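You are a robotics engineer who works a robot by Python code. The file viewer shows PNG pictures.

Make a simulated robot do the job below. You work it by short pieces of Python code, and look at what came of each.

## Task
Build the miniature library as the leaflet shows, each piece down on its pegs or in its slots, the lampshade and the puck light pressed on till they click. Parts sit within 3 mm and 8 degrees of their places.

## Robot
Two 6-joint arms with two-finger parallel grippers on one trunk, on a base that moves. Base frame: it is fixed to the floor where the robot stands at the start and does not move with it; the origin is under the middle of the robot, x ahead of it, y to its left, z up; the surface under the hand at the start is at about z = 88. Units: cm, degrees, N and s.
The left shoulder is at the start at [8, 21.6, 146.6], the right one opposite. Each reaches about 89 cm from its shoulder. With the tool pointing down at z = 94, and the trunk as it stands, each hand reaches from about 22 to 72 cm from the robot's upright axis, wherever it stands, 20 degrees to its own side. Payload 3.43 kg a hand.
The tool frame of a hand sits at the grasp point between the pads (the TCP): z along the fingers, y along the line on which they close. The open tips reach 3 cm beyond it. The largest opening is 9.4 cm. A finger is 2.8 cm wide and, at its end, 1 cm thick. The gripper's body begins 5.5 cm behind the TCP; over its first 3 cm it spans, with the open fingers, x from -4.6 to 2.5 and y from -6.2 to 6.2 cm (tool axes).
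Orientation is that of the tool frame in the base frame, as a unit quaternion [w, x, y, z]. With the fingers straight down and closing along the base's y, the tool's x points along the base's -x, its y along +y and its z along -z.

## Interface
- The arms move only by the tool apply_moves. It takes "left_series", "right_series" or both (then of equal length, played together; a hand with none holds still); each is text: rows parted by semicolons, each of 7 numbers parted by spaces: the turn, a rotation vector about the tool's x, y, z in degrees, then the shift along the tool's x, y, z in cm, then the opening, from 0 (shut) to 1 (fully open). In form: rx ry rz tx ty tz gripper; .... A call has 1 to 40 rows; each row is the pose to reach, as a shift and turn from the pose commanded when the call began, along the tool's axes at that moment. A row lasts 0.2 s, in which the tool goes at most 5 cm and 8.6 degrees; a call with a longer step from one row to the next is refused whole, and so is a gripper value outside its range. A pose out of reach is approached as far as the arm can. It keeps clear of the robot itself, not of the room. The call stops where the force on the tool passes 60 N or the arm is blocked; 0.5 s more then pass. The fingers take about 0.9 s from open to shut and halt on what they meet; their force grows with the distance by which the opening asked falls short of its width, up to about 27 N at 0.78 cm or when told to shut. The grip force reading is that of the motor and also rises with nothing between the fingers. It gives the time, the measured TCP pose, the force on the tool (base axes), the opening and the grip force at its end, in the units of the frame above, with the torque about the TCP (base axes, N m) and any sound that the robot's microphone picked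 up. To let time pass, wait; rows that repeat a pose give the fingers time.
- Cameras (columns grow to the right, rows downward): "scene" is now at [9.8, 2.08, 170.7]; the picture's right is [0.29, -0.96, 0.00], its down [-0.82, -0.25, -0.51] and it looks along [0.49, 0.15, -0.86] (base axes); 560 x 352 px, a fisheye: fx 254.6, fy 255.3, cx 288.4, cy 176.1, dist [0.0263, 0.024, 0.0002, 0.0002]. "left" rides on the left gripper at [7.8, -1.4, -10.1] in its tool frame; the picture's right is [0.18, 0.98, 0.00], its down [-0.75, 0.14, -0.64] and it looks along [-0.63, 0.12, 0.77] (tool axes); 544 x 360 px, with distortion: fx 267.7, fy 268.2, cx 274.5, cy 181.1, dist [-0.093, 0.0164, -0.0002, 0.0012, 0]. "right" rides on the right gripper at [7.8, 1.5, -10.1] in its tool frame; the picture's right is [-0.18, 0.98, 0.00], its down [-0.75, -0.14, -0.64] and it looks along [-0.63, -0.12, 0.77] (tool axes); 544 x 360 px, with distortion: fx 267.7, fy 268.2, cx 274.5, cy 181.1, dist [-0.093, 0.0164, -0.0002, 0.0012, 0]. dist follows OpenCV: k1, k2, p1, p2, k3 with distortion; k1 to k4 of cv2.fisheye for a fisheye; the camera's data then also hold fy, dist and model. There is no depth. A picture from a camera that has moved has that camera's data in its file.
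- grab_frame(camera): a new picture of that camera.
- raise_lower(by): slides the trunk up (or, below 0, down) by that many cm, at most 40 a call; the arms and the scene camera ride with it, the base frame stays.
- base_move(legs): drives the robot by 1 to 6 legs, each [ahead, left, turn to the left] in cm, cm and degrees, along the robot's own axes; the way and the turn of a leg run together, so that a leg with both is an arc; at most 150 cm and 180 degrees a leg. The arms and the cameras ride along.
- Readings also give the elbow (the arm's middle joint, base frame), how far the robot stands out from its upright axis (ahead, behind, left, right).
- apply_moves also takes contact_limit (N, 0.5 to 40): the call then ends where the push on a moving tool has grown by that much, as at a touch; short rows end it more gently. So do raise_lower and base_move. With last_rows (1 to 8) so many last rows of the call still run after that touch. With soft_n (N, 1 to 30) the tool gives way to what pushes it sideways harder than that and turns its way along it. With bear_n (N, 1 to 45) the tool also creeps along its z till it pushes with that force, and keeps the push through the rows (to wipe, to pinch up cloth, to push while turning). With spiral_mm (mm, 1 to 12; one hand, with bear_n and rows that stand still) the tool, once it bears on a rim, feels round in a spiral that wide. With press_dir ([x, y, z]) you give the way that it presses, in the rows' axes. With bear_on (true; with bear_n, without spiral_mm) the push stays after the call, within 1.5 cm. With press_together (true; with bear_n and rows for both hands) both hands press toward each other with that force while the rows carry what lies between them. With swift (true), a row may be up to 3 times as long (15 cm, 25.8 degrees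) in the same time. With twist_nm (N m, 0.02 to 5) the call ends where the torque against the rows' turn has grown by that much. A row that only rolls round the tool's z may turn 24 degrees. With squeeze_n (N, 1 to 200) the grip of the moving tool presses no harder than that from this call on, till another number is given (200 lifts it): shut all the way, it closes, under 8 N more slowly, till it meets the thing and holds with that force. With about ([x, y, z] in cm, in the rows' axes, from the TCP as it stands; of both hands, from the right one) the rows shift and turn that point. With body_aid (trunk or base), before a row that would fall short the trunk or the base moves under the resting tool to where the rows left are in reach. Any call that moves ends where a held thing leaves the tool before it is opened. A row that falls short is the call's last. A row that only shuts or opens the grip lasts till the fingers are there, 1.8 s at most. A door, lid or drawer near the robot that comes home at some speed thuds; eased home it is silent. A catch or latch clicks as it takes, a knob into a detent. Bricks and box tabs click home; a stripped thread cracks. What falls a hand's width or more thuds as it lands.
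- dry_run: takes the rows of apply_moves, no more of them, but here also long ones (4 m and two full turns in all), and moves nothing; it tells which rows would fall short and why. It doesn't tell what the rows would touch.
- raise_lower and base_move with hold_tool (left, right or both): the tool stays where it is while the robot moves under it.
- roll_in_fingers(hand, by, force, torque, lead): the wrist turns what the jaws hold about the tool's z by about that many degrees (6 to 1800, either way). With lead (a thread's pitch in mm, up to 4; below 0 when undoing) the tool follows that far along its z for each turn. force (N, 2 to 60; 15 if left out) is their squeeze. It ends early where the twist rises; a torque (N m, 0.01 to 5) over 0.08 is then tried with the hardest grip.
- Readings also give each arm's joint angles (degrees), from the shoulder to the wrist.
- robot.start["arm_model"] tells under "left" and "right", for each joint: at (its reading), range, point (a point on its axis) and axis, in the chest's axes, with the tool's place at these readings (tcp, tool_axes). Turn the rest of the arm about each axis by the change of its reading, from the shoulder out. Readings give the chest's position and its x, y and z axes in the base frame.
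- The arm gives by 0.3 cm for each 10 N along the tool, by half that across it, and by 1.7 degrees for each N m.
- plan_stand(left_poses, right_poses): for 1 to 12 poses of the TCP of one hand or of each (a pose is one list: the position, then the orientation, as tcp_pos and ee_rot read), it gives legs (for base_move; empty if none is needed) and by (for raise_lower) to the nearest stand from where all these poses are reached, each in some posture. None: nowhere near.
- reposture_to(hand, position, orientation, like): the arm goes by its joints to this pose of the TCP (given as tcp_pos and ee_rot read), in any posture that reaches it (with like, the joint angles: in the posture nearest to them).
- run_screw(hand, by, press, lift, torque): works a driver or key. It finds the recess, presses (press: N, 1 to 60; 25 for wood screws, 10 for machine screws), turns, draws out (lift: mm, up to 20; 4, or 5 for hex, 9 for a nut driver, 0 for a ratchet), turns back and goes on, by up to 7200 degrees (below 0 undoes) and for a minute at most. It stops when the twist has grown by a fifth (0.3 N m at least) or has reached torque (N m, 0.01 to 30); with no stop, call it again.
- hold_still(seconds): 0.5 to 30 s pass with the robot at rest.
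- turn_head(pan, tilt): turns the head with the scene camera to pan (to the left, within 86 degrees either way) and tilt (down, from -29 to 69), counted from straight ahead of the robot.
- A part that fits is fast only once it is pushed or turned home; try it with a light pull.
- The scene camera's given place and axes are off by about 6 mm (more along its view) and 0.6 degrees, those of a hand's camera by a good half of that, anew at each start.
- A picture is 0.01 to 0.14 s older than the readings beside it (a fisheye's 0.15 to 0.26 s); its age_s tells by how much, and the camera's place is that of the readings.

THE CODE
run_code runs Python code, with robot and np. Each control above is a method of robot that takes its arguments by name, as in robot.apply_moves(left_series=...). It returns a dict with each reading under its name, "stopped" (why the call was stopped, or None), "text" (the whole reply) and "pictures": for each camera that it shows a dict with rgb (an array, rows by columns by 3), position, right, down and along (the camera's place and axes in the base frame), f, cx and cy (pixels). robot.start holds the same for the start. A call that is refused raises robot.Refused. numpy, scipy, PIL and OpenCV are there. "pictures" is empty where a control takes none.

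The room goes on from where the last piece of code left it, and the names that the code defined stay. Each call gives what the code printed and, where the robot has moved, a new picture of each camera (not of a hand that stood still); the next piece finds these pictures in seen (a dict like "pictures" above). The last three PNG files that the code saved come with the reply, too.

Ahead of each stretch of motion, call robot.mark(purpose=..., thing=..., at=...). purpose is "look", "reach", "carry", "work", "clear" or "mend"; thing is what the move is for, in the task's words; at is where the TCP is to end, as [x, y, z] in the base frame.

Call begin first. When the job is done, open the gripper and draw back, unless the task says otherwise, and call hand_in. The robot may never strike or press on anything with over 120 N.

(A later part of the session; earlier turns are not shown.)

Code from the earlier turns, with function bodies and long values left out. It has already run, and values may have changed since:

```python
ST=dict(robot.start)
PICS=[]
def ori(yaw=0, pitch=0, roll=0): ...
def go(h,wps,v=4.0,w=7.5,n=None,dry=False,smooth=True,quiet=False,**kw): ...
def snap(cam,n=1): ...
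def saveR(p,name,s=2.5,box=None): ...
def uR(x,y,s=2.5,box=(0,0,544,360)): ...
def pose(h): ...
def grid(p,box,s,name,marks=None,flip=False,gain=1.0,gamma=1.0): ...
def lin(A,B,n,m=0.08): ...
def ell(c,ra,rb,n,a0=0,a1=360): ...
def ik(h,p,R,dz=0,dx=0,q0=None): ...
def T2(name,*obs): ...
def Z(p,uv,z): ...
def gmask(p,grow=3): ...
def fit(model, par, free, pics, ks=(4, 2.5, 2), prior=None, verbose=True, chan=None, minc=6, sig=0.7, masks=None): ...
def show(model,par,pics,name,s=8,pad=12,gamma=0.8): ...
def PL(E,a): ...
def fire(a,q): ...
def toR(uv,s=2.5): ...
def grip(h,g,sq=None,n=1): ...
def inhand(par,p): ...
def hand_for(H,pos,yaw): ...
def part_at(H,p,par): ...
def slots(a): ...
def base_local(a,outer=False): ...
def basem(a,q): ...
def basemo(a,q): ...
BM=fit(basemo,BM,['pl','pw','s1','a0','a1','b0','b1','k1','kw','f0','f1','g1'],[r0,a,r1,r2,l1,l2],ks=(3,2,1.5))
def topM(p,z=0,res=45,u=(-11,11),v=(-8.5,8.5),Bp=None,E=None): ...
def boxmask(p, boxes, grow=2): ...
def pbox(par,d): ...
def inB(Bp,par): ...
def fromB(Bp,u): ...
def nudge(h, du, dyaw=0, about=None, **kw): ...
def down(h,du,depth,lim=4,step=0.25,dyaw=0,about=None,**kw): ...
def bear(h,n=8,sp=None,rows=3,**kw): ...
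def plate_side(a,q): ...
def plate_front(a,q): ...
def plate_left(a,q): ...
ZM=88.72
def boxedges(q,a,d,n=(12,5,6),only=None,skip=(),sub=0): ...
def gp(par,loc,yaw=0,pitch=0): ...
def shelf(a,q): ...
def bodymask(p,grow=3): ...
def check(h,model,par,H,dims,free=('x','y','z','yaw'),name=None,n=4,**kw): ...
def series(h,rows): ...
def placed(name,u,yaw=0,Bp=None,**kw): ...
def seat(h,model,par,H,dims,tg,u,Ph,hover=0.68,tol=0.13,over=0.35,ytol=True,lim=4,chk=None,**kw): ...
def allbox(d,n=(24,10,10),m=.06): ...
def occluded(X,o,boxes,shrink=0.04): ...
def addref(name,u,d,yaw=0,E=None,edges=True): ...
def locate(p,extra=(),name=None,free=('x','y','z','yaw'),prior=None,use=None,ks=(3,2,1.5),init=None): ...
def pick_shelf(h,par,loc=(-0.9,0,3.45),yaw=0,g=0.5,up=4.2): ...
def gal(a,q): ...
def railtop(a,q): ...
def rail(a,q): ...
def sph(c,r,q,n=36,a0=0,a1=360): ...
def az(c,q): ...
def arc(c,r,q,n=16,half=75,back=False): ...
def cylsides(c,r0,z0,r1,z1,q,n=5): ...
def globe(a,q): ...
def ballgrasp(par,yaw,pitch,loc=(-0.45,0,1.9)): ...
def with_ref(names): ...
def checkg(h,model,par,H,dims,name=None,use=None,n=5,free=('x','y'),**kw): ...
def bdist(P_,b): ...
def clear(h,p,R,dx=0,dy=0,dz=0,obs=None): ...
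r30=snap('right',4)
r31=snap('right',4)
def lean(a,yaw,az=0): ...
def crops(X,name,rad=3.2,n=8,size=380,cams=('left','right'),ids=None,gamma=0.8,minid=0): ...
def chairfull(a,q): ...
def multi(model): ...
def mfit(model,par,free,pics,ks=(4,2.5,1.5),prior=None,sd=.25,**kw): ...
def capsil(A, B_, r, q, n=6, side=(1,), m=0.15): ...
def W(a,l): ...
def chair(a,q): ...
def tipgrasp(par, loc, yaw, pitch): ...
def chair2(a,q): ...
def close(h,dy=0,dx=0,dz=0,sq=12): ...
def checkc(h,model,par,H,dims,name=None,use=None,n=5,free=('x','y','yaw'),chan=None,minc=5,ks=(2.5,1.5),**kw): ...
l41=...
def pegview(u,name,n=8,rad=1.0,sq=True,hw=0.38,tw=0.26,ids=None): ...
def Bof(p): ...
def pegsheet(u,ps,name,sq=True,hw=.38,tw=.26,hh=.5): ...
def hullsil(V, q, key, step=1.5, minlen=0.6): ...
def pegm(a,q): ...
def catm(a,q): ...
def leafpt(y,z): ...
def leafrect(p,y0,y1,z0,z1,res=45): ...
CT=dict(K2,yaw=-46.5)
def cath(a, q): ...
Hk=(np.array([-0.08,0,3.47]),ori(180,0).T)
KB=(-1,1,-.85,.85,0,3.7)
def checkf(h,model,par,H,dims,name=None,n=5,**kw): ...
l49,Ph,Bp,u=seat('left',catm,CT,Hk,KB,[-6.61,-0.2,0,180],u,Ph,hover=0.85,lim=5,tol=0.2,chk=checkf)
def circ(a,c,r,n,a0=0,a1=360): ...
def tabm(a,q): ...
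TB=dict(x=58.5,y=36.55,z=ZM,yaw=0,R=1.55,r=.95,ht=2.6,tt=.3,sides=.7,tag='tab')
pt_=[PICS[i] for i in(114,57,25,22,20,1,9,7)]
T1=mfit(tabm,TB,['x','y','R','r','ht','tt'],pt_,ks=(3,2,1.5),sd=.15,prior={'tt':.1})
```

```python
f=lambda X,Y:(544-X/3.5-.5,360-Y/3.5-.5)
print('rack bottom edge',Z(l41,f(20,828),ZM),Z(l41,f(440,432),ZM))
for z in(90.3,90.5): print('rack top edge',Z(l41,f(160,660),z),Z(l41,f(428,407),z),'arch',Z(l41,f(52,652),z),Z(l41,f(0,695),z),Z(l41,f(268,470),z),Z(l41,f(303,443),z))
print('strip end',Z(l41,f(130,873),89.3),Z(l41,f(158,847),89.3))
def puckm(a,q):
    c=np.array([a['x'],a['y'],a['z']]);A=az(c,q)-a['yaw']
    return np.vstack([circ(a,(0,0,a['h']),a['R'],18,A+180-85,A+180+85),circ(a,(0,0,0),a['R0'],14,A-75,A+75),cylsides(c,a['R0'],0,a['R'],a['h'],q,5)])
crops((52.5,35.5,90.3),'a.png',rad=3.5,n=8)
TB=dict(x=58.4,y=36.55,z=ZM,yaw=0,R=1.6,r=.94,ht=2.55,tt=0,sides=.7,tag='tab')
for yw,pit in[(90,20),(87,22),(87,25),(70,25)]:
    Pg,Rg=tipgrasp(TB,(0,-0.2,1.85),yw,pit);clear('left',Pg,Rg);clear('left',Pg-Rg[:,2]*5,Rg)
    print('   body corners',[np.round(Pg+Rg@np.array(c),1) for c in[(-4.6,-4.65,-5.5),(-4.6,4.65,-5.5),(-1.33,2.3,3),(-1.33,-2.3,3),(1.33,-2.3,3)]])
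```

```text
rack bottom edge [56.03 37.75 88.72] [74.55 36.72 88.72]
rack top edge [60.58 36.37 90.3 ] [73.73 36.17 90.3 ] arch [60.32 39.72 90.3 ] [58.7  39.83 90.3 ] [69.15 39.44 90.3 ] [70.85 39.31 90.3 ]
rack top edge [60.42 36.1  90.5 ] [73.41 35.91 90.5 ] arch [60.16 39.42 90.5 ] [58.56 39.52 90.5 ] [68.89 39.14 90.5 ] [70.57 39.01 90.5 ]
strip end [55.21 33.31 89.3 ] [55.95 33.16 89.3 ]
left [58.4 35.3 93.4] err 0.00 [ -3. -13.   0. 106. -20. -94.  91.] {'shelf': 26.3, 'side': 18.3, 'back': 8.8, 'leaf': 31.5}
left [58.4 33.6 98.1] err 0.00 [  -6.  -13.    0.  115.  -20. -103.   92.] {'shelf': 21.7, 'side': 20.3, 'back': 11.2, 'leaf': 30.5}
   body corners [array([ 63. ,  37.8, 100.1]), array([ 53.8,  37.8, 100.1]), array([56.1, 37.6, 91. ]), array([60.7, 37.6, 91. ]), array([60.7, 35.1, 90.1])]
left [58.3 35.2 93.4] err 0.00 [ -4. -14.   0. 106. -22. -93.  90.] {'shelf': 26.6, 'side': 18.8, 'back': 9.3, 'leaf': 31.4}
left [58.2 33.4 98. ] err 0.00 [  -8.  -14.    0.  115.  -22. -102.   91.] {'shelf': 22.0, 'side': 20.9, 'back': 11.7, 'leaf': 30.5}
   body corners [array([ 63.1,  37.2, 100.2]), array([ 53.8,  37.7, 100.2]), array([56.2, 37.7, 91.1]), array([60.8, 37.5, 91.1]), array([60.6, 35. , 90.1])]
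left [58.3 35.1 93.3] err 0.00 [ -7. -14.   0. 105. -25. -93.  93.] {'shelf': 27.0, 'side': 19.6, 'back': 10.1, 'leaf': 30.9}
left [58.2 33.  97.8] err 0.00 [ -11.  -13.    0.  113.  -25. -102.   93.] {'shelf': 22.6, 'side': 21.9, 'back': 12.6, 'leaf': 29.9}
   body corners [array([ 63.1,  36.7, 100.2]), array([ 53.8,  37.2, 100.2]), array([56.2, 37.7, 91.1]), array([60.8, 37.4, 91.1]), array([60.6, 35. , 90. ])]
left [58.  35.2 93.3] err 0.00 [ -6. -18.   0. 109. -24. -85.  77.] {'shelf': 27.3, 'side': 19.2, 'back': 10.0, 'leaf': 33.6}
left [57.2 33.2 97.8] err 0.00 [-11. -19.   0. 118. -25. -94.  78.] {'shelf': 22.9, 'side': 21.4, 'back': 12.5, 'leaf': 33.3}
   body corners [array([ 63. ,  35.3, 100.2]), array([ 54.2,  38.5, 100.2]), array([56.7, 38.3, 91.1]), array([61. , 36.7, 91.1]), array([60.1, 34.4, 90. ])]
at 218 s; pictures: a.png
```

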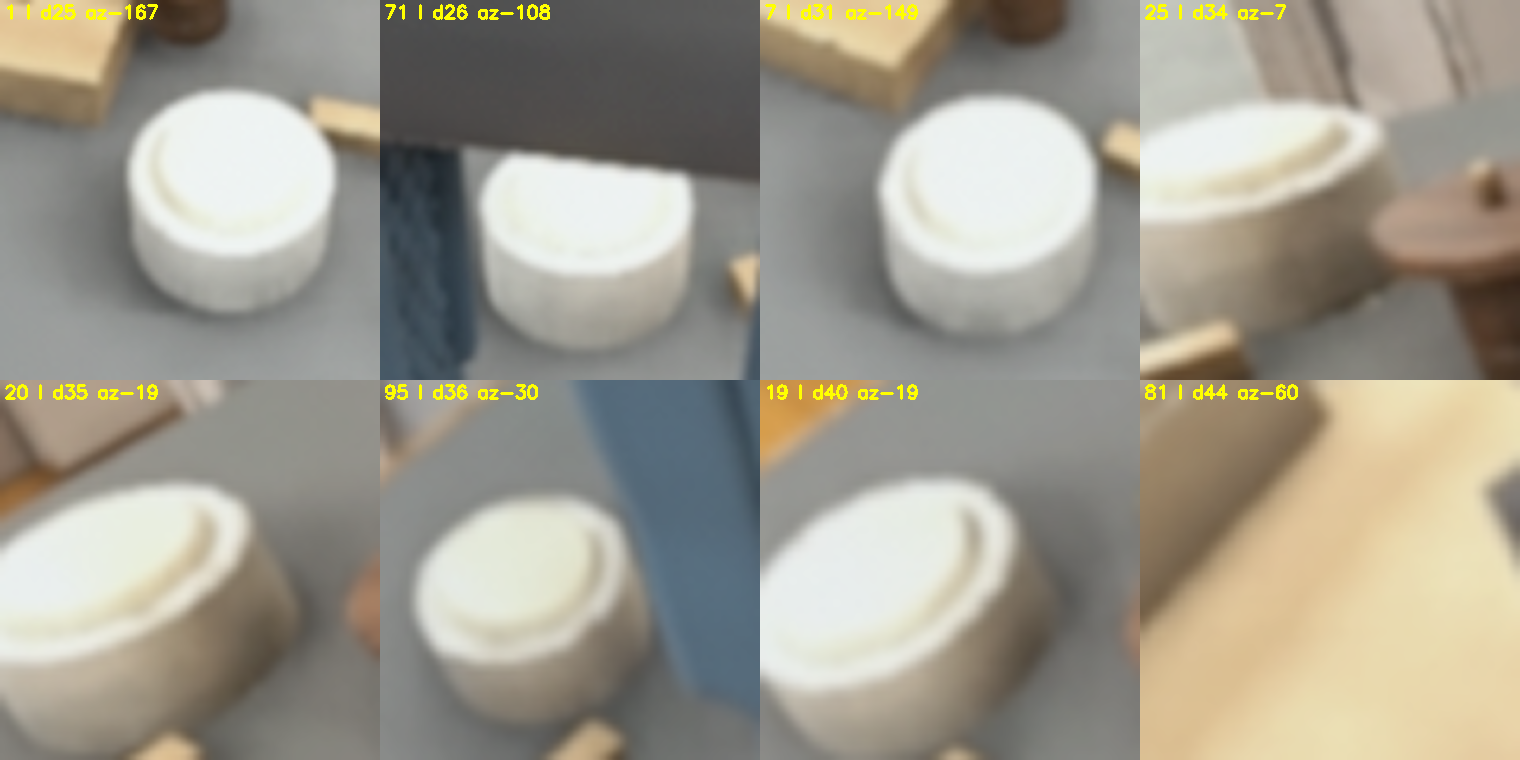

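```python
Pg,Rg=tipgrasp(TB,(-0.02,-0.45,1.45),87,20);print(Pg)
p,R=pose('left')
robot.mark(purpose='clear',thing='cat',at=(p+[0,0,5]).round(1).tolist())
grip('left',0.3)
addref('cat',(-6.61,-0.2,0),KB,yaw=180,edges=False)
robot.mark(purpose='reach',thing='round table',at=Pg.round(1).tolist())
w=[(p+[0,0,4.3],R,0.3),((54.2,14,99.6),lean(5,8),0.34),((56.5,24,99.5),lean(8,48),0.44),(Pg-Rg[:,2]*4.5,Rg,0.46)]
r=go('left',w,dry=True)
if 'every row' in r['text']:
    go('left',w)
    l50=snap('left',5)
    T2_=fit(tabm,TB,['x','y'],[l50],ks=(5,3,1.5),masks=[gmask(l50,1)])
    show(tabm,T2_,[l50],'a.png',s=8,pad=25);print(inhand(T2_,l50)[0]);saveR(l50,'b.png',2.5)
```

```text
[58.33 35.08 92.99]
left p [53.86 10.07 93.8 ] yaw/roll/pitch [-2.47 -0.51 -0.13] F [-1.3, -0.3, -0.1] T [-0.02, 0.02, 0.01] w 2.78 gf 0.0
  t 219.1 stopped: None ["left joints allow a turn about the tool's z of: [210.0, -130.0]"]
15 every row is in reach
left p [58.29 33.62 97.26] yaw/roll/pitch [86.96 -0.03 20.  ] F [0.5, 0.0, -0.5] T [-0.01, -0.03, 0.01] w 4.3 gf 0.0
  t 222.9 stopped: None ["left joints allow a turn about the tool's z of: [260.0, -80.0]"]
x=58.36(0.01) y=36.64(0.01) | rms [(56, 0.33)]
[0.09 0.1  9.05]
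at 223 s; pictures: scene, left, a.png, b.png
```

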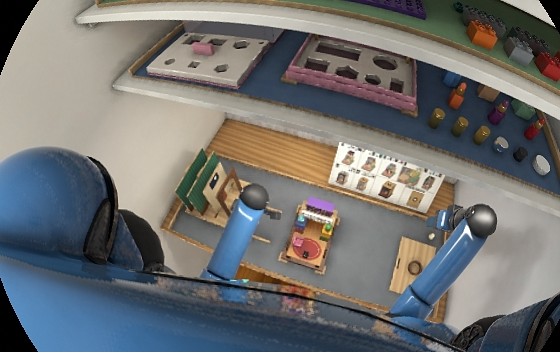

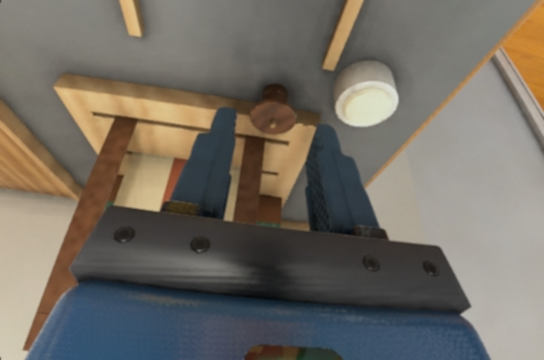

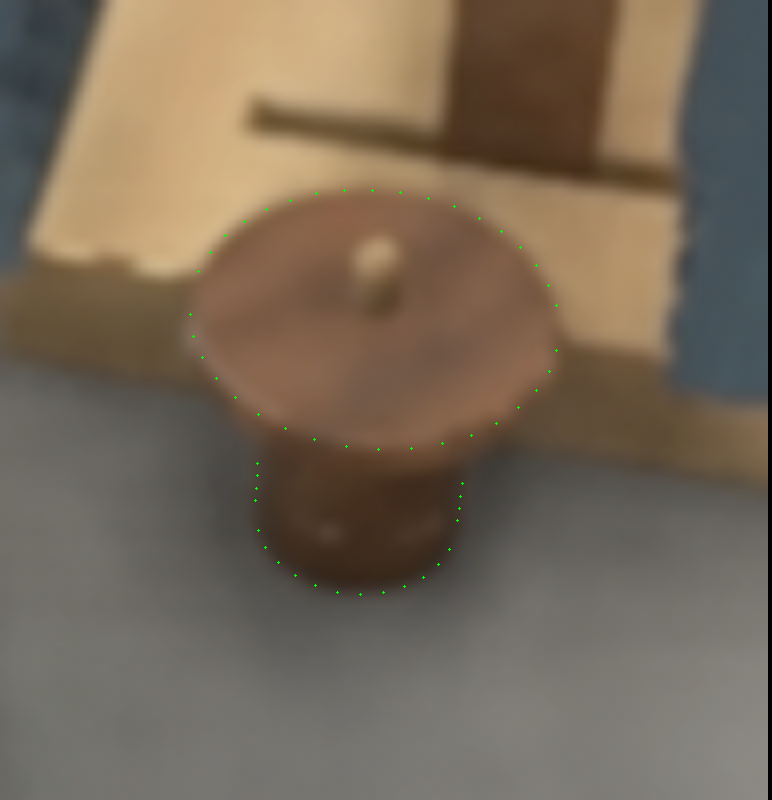

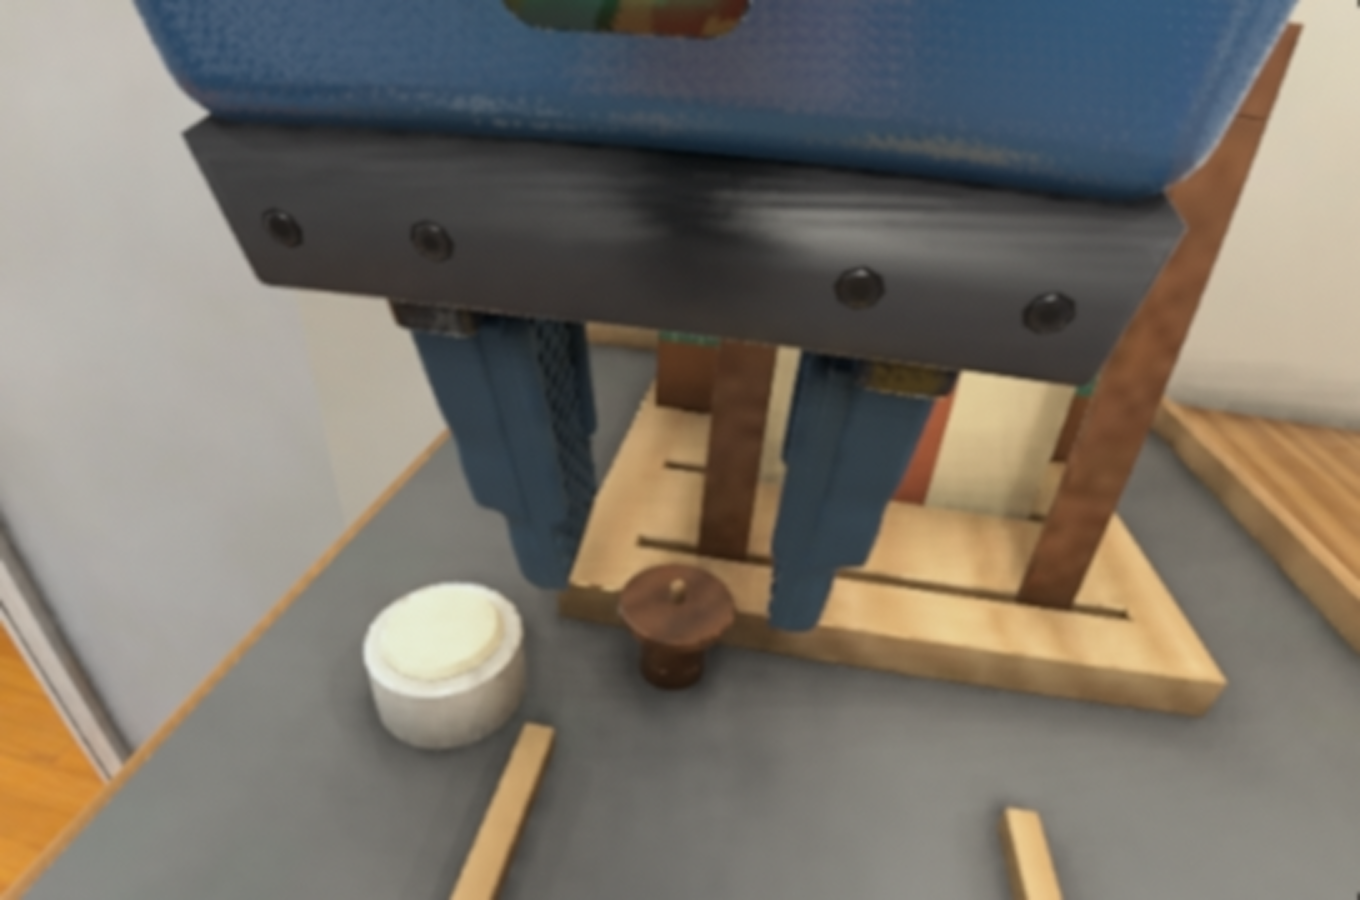

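```python
print('rack bottom',Z(l50,uR(562,616,2.5),ZM),Z(l50,uR(1202,713,2.5),ZM))
for z in(89.9,90.1,90.3): print(z,'top',Z(l50,uR(568,586,2.5),z),Z(l50,uR(1225,682,2.5),z),'arch',Z(l50,uR(699,553,2.5),z),Z(l50,uR(748,559,2.5),z),Z(l50,uR(1019,601,2.5),z),Z(l50,uR(1072,608,2.5),z))
PK=dict(x=52.4,y=34.6,z=ZM,yaw=0,R=2.0,R0=2.0,h=2.6)
c=Z(l50,uR(443,638,2.5),91.3);print(c);PK.update(x=c[0],y=c[1])
PK=fit(puckm,PK,['x','y','h'],[l50],ks=(5,3));PK=fit(puckm,PK,['x','y','h','R','R0'],[l50],ks=(2,1.5));show(puckm,PK,[l50],'a.png',s=8)
```

```text
rack bottom [54.66 38.01 88.72] [74.73 37.2  88.72]
89.9 top [54.84 38.15 89.9 ] [74.99 37.42 89.9 ] arch [58.73 40.59 89.9 ] [60.38 40.6  89.9 ] [69.4  40.12 89.9 ] [71.18 40.07 89.9 ]
90.1 top [54.9  37.93 90.1 ] [74.77 37.21 90.1 ] arch [58.73 40.34 90.1 ] [60.37 40.36 90.1 ] [69.26 39.88 90.1 ] [71.01 39.83 90.1 ]
90.3 top [54.96 37.72 90.3 ] [74.55 37.01 90.3 ] arch [58.74 40.1  90.3 ] [60.35 40.11 90.3 ] [69.11 39.64 90.3 ] [70.84 39.59 90.3 ]
[52.65 34.11 91.3 ]
x=52.37(0.03) y=34.67(0.05) h=2.09(0.05) | rms [(30, 0.21)]
x=52.34(0.02) y=34.72(0.03) h=2.03(0.04) R=2.02(0.02) R0=2.02(0.02) | rms [(39, 0.13)]
at 223 s; pictures: a.png
```

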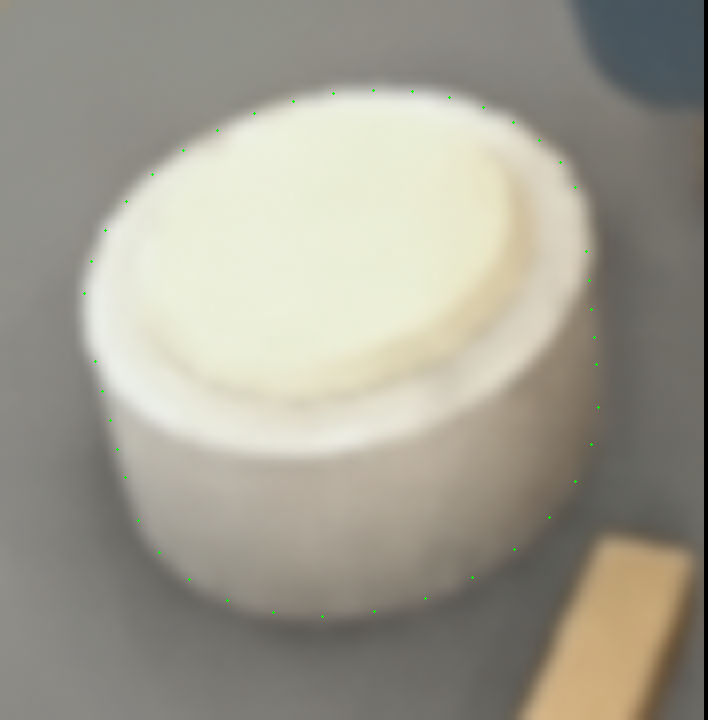

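```python
TB=dict(T2_)
Pg,Rg=tipgrasp(TB,(-0.02,-0.35,1.45),87,20);print(Pg)
robot.mark(purpose='reach',thing='round table',at=Pg.round(1).tolist())
go('left',[(Pg-Rg[:,2]*2,Rg,0.46),(Pg,Rg,0.46)],v=1.6)
l51=snap('left',5)
T3=fit(tabm,TB,['x','y'],[l51],ks=(5,3,1.5),masks=[gmask(l51,1)])
T3b=fit(tabm,T3,['x','y','z','ht'],[l51],ks=(1.5,),masks=[gmask(l51,1)])
show(tabm,T3,[l51],'a.png',s=8,pad=25);print(inhand(T3,l51)[0],inhand(T3b,l51)[0])
```

```text
[58.28 35.26 92.99]
left p [58.15 35.3  92.85] yaw/roll/pitch [86.93 -0.04 19.99] F [-0.6, -0.3, 0.9] T [0.03, 0.01, -0.03] w 4.31 gf 0.0
  t 224.2 stopped: None ["left joints allow a turn about the tool's z of: [260.0, -80.0]"]
x=58.26(0.01) y=36.54(0.01) | rms [(42, 0.25)]
x=58.25(0.01) y=36.70(0.07) z=88.55(0.08) ht=2.61(0.03) | rms [(43, 0.27)]
[ 0.24 -0.04  4.31] [ 0.15 -0.03  4.52]
at 224 s; pictures: scene, left, a.png
```

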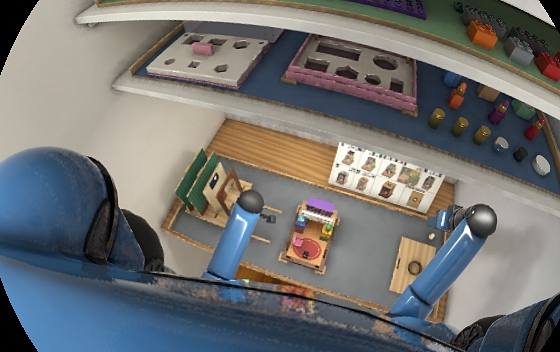

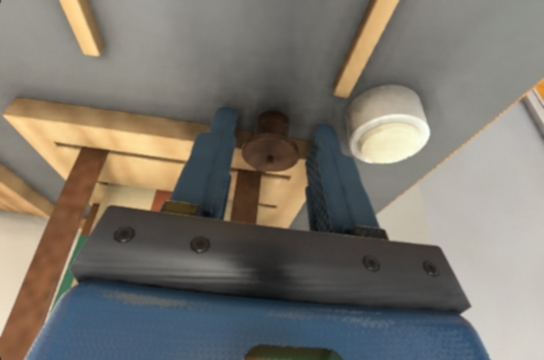

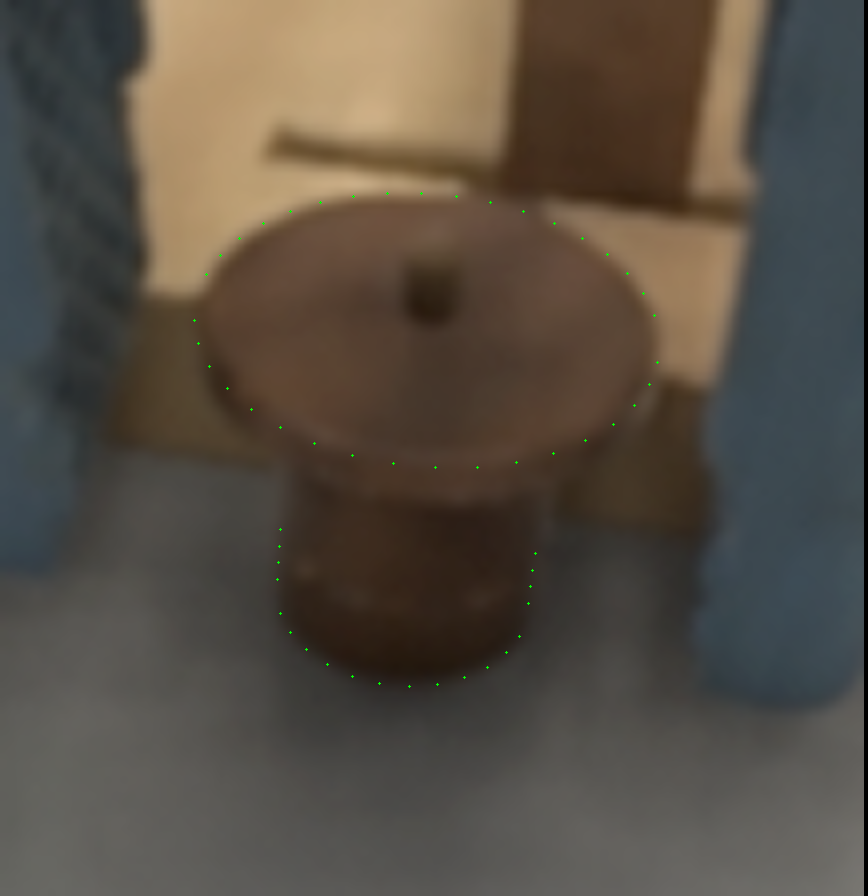

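```python
grip('left',0,14)
l52=snap('left',5)
TB=dict(TB,ht=2.58)
Ht=(np.array([0.19,0,4.43]),ori(87,20).T)
T4=fit(tabm,part_at(Ht,l52,TB),['x','y'],[l52],ks=(3,1.5),masks=[gmask(l52,1)])
show(tabm,T4,[l52],'c.png',s=8,pad=25);print(inhand(T4,l52)[0])
Ht=(inhand(T4,l52)[0],Ht[1]);TBX=(-1.6,1.6,-1.6,1.6,0,2.6)
ph,Rh=hand_for(Ht,fromB(BM,(-3.43,-3.81,1.8)),-15-87);print(ph)
robot.mark(purpose='carry',thing='round table',at=ph.round(1).tolist())
p,R=pose('left')
w=[(p+[0,-0.8,1.5],R),(p+[-0.3,-3,5],R),((55.5,22,101),ori(45,16)),((54.5,11,101),ori(0,18)),(ph+[-0.3,0.3,2.5],Rh),(ph,Rh)]
r=go('left',w,dry=True)
if 'every row' in r['text'] and abs(ST['left_gripper_width']-3.1)<.25:
    go('left',w)
    l53,Ph,Bp,u=checkc('left',tabm,TB,Ht,TBX,name='a.png',free=('x','y'))
    show(tabm,Ph,[l53],'b.png',s=8,pad=30)
```

```text
left p [58.15 35.29 92.86] yaw/roll/pitch [86.94 -0.   20.02] F [0.5, -0.7, 0.4] T [0.0, 0.02, -0.01] w 3.14 gf 12.5
  t 225.2 stopped: None ["left joints allow a turn about the tool's z of: [260.0, -80.0]"]
x=58.20(0.01) y=36.65(0.01) | rms [(37, 0.18)]
[0.17 0.02 4.44]
[55.54  6.75 96.58]
17 every row is in reach
left p [55.78  6.85 96.75] yaw/roll/pitch [-15.37  -0.2   19.8 ] F [0.2, 0.2, 0.7] T [-0.05, 0.01, -0.01] w 3.14 gf 13.2
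  t 229.1 stopped: None ["left joints allow a turn about the tool's z of: [200.0, -130.0]"]
x=57.11(0.01) y=6.47(0.01) | rms [(39, 0.52)]
x=60.54(0.01) y=10.05(0.00) z=90.52(0.01) yaw=-2.78(0.04) | rms [(270, 0.34)]
part in plate frame [ -3.25  -3.75   1.99 -99.6 ] tilt -0.2 -0.2  by readings [ -3.18  -3.74   1.96 -99.67] hand [0.13 0.   4.45]
at 229 s; pictures: scene, left, c.png, a.png, b.png
```

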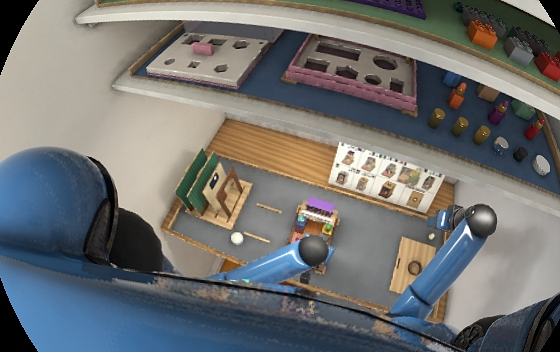

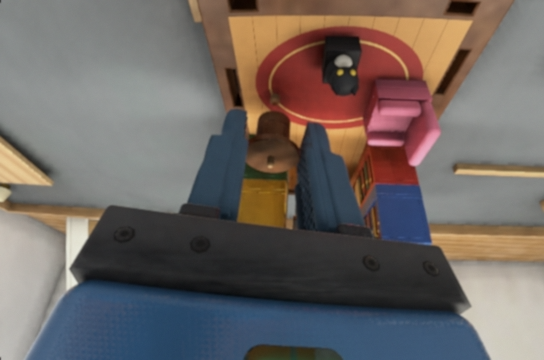

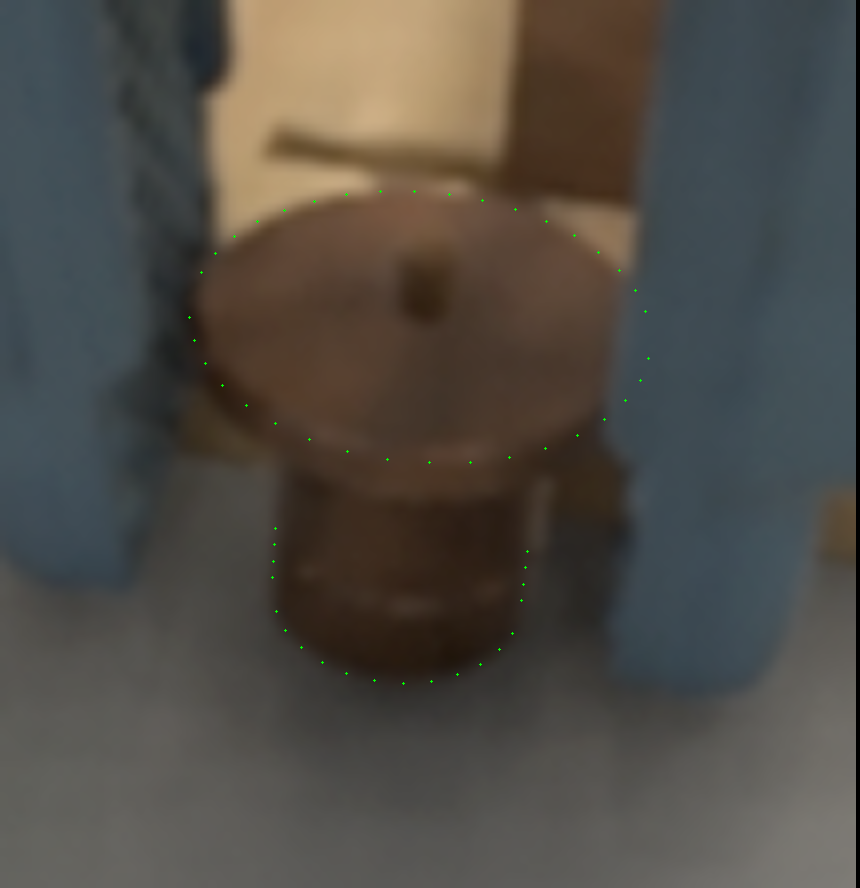

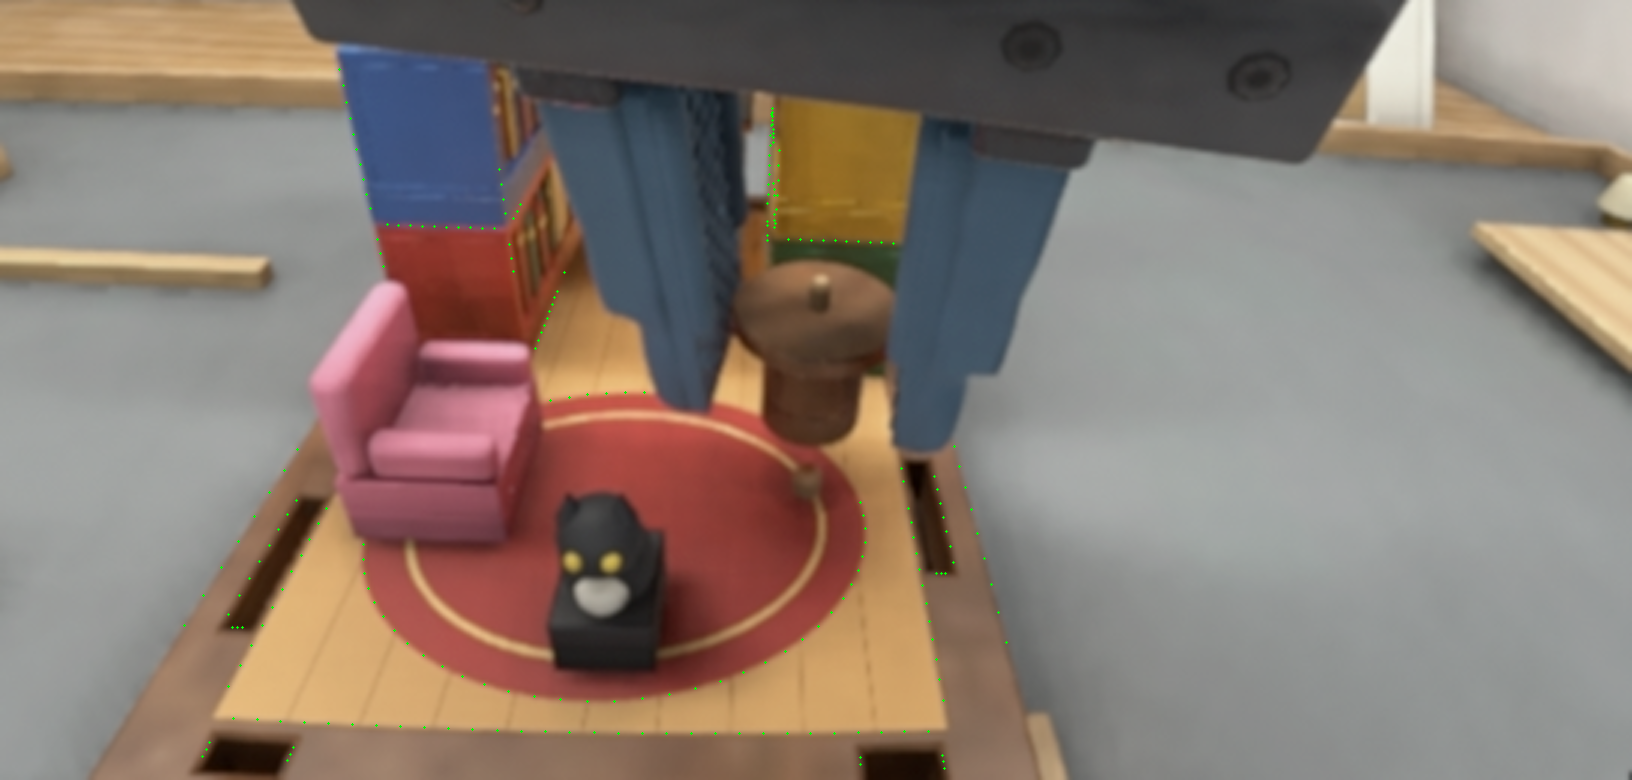

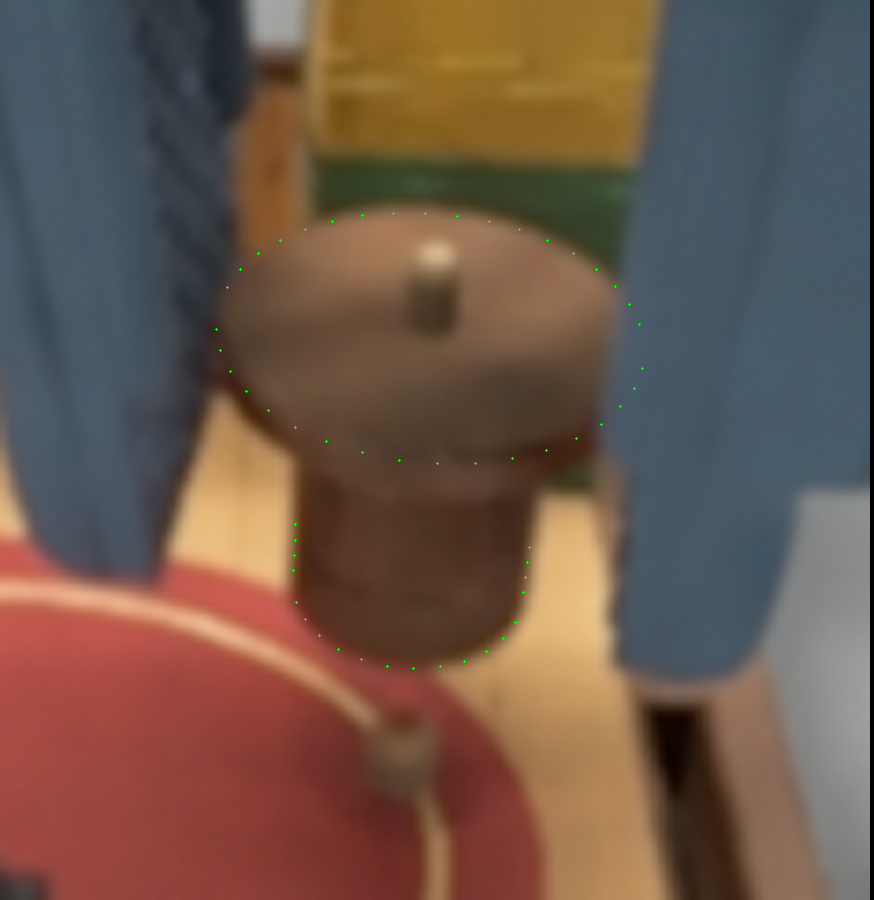

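```python
Ht=(np.array([0.15,0,4.44]),Ht[1])
robot.mark(purpose='carry',thing='round table',at=hand_for(Ht,fromB(BM,(-3.43,-3.81,0)),-102)[0].round(1).tolist())
l54,Ph,Bp,u=seat('left',tabm,TB,Ht,TBX,[-3.43,-3.81,0,0],u,Ph,hover=0.85,lim=4,tol=0.2,ytol=False,chk=checkc,free=('x','y'))
show(tabm,Ph,[l54],'b.png',s=8,pad=30)
```

```text
left p [55.56  6.71 95.6 ] yaw/roll/pitch [-15.26  -0.1   19.8 ] F [0.8, -0.1, -0.2] T [-0.01, 0.03, -0.02] w 3.14 gf 12.2
  t 229.7 stopped: None ["left joints allow a turn about the tool's z of: [200.0, -130.0]"]
x=56.90(0.02) y=6.33(0.02) | rms [(28, 0.5)]
x=60.47(0.01) y=9.98(0.00) z=90.57(0.01) yaw=-2.70(0.04) | rms [(241, 0.33)]
part in plate frame [ -3.39  -3.82   0.8  -99.56] tilt -0.2 -0.1  by readings [ -3.38  -3.89   0.81 -99.56] hand [ 0.11 -0.01  4.45]
left p [55.42  6.82 94.77] yaw/roll/pitch [-15.19   0.13  20.  ] F [1.5, 1.5, 1.3] T [0.08, -0.06, 0.05] w 3.14 gf 13.1
  t 231.3 stopped: stopped in row 5 (left hand): the force on the tool changed by as much as was asked; the commanded pose now lies on the row's line, as far along as the tool got ["left joints allow a turn about the tool's z of: [200.0, -130.0]", "stopped in row 5 (left hand): the force on the tool changed by as much as was asked; the commanded pose now lies on the row's line, as far along as the tool got"]
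x=56.84(0.02) y=6.44(0.01) | rms [(28, 0.63)]
x=60.46(0.01) y=10.12(0.01) z=90.57(0.01) yaw=-2.74(0.04) | rms [(238, 0.32)]
part in plate frame [ -3.44  -3.84  -0.02 -99.45] tilt 0.0 0.1  by readings [ -3.45  -3.78  -0.01 -99.49] hand [ 0.06 -0.    4.47]
at 231 s; pictures: scene, left, a.png, b.png
```

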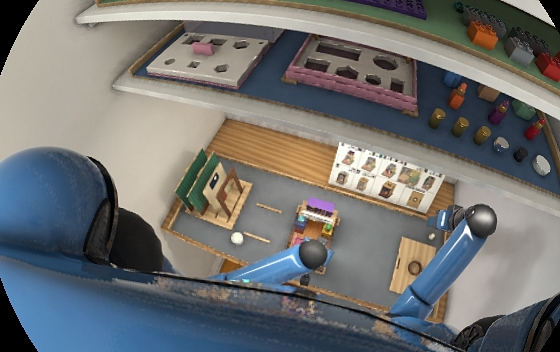

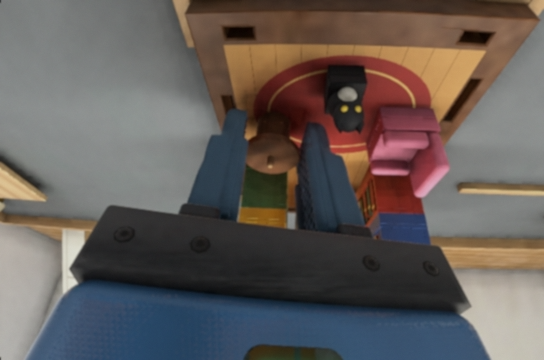

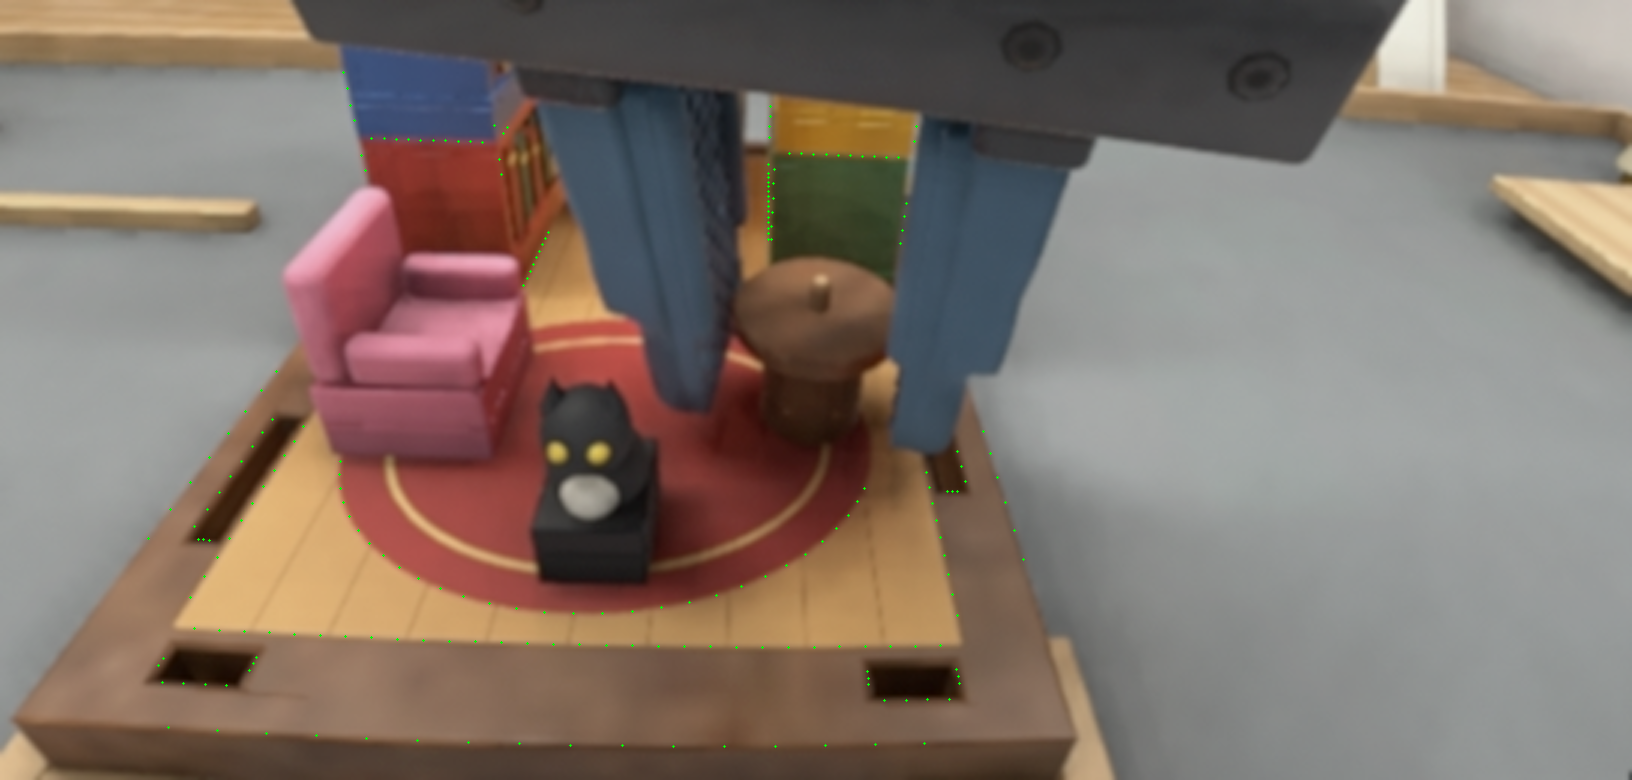

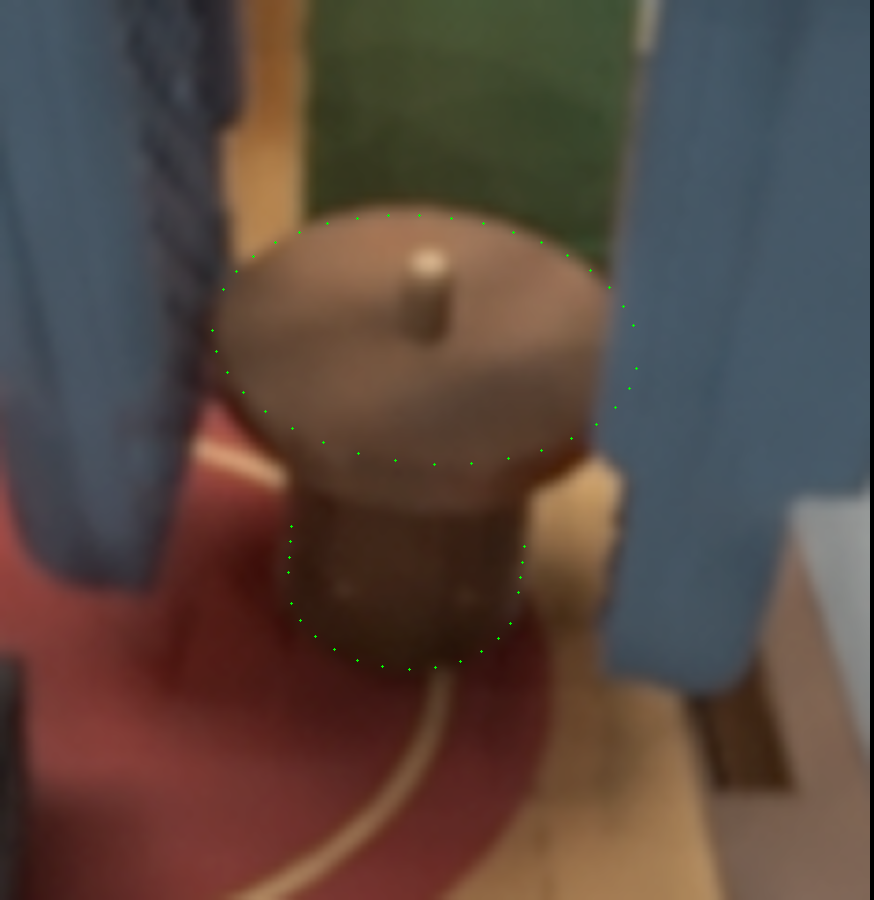

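```python
r32=snap('right',4)
crops((73,-35.5,89.8),'a.png',rad=2.2,n=8)
X=T2('shade top',(r30,uR(671,613,2.5)),(r31,uR(913,598,2.5)));print(X)
crops((59.5,-29,89.8),'b.png',rad=12,n=8)
```

```text
shade top [ 73.04 -35.31  90.79] [0.7, 1.0]
[ 73.04 -35.31  90.79]
at 231 s; pictures: a.png, b.png
```

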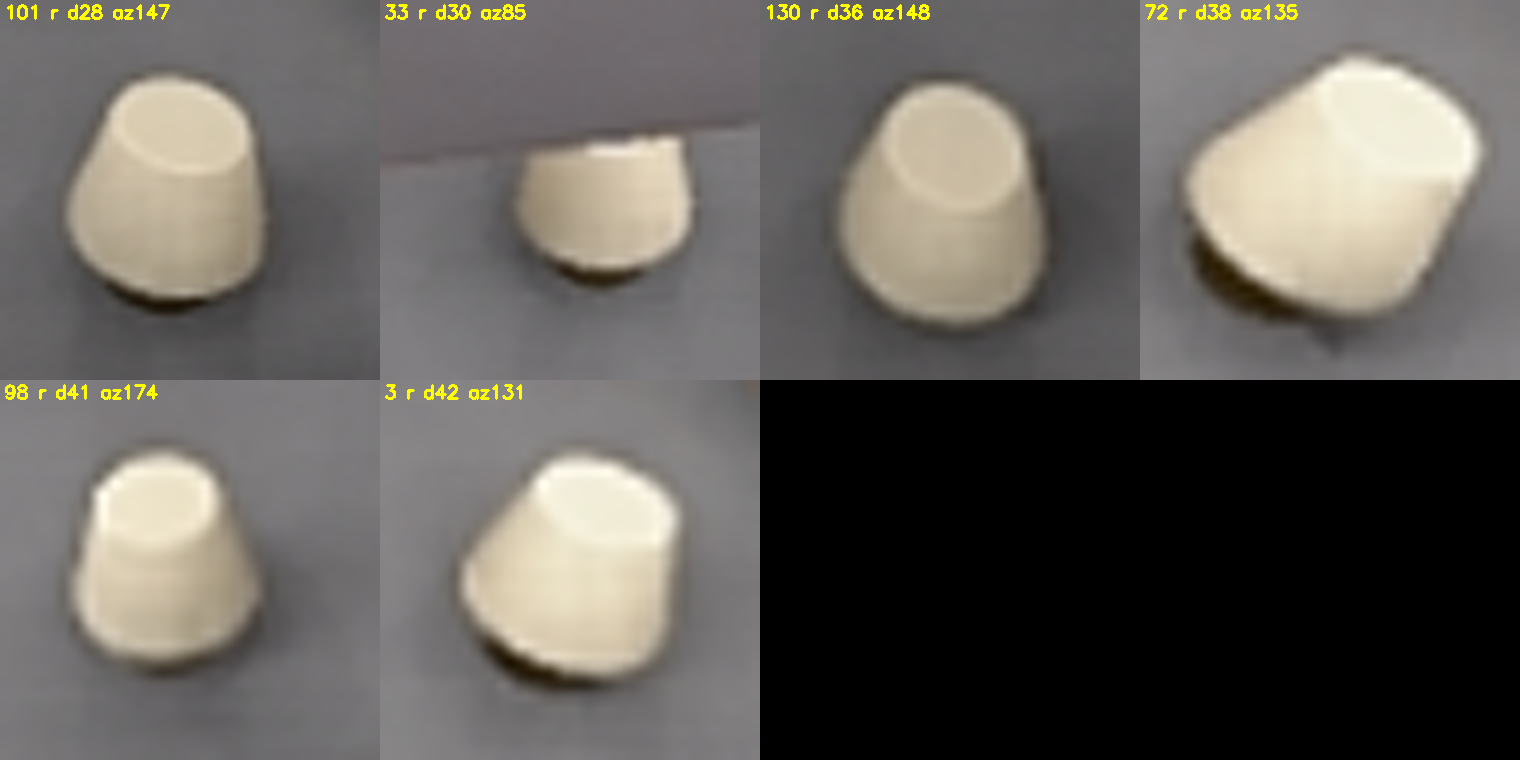

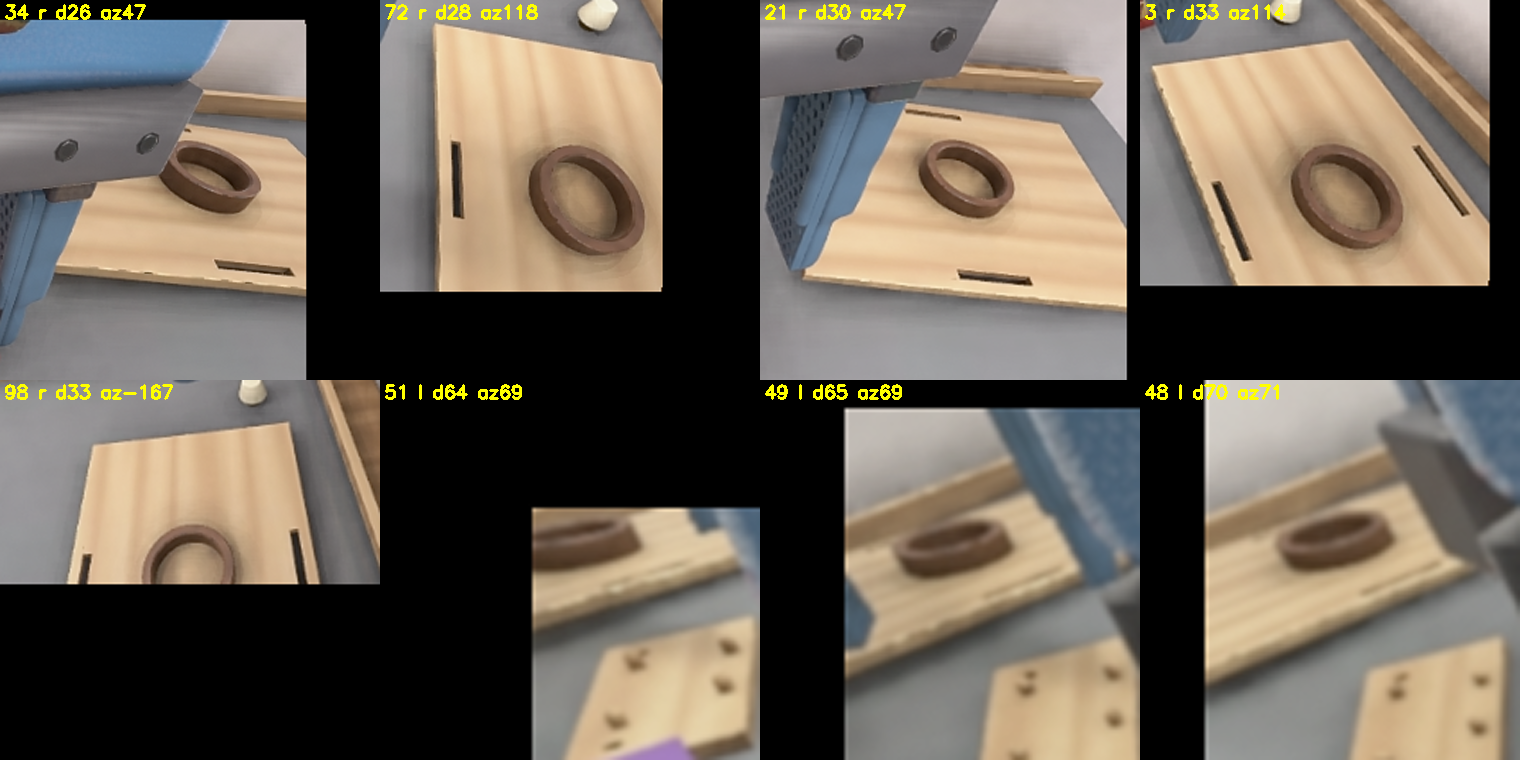

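```python
def shade(a,q):
    c=np.array([a['x'],a['y'],a['z']]);A=az(c,q)-a['yaw'];E=[]
    E.append(circ(a,(0,0,a['h2']),a['R2'],14,A+180-75,A+180+75))
    if a.get('rim',1): E.append(circ(a,(0,0,a['h2']),a['R2'],8,A-55,A+55))
    E.append(circ(a,(0,0,a['h1']),a['R1'],18,A-85,A+85))
    D=np.hypot(*(q['position']-c)[:2]);el=(q['position'][2]-c[2]-1.5)/D;k=(a['R1']-a['R2'])/(a['h2']-a['h1'])
    t=np.degrees(np.arccos(np.clip(-k*el+a['R1']/D,-.9,.9)))
    for s in(-1,1):
        e=np.array([np.cos(np.radians(A+s*t)),np.sin(np.radians(A+s*t)),0]);E.append(lin(W(a,e*a['R1']+[0,0,a['h1']]),W(a,e*a['R2']+[0,0,a['h2']]),6,.15))
    if a.get('foot'): E.append(circ(a,(0,0,0),a['r0'],8,A-a['foot'],A+a['foot']))
    return np.vstack(E)
SH=dict(x=73.04,y=-35.31,z=ZM,yaw=0,R1=1.1,R2=.7,h1=.5,h2=2.1,r0=.65,tag='shade')
psh=[PICS[i] for i in(101,130,72,98,3)]
S1=mfit(shade,SH,['x','y','R1','R2','h1','h2'],psh,ks=(3,2,1.5),sd=.15,prior={'h1':.1})
show(multi(shade),dict(S1,foot=40),psh,'a.png',s=12,pad=6)
```

```text
x=72.50(0.16) y=-35.19(0.13) R1=1.08(0.01) R2=0.76(0.01) h1=0.94(0.17) h2=2.47(0.16) dx101=0.00(0.07) dy101=0.13(0.08) dx130=-0.02(0.09) dy130=-0.07(0.09) dx72=0.04(0.08) dy72=-0.05(0.11) dx98=0.06(0.08) dy98=-0.02(0.12) dx3=-0.08(0.08) dy3=0.04(0.10) | rms [(52, 0.15), (52, 0.13), (52, 0.25), (52, 0.16), (52, 0.13)]
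at 231 s; pictures: a.png
```

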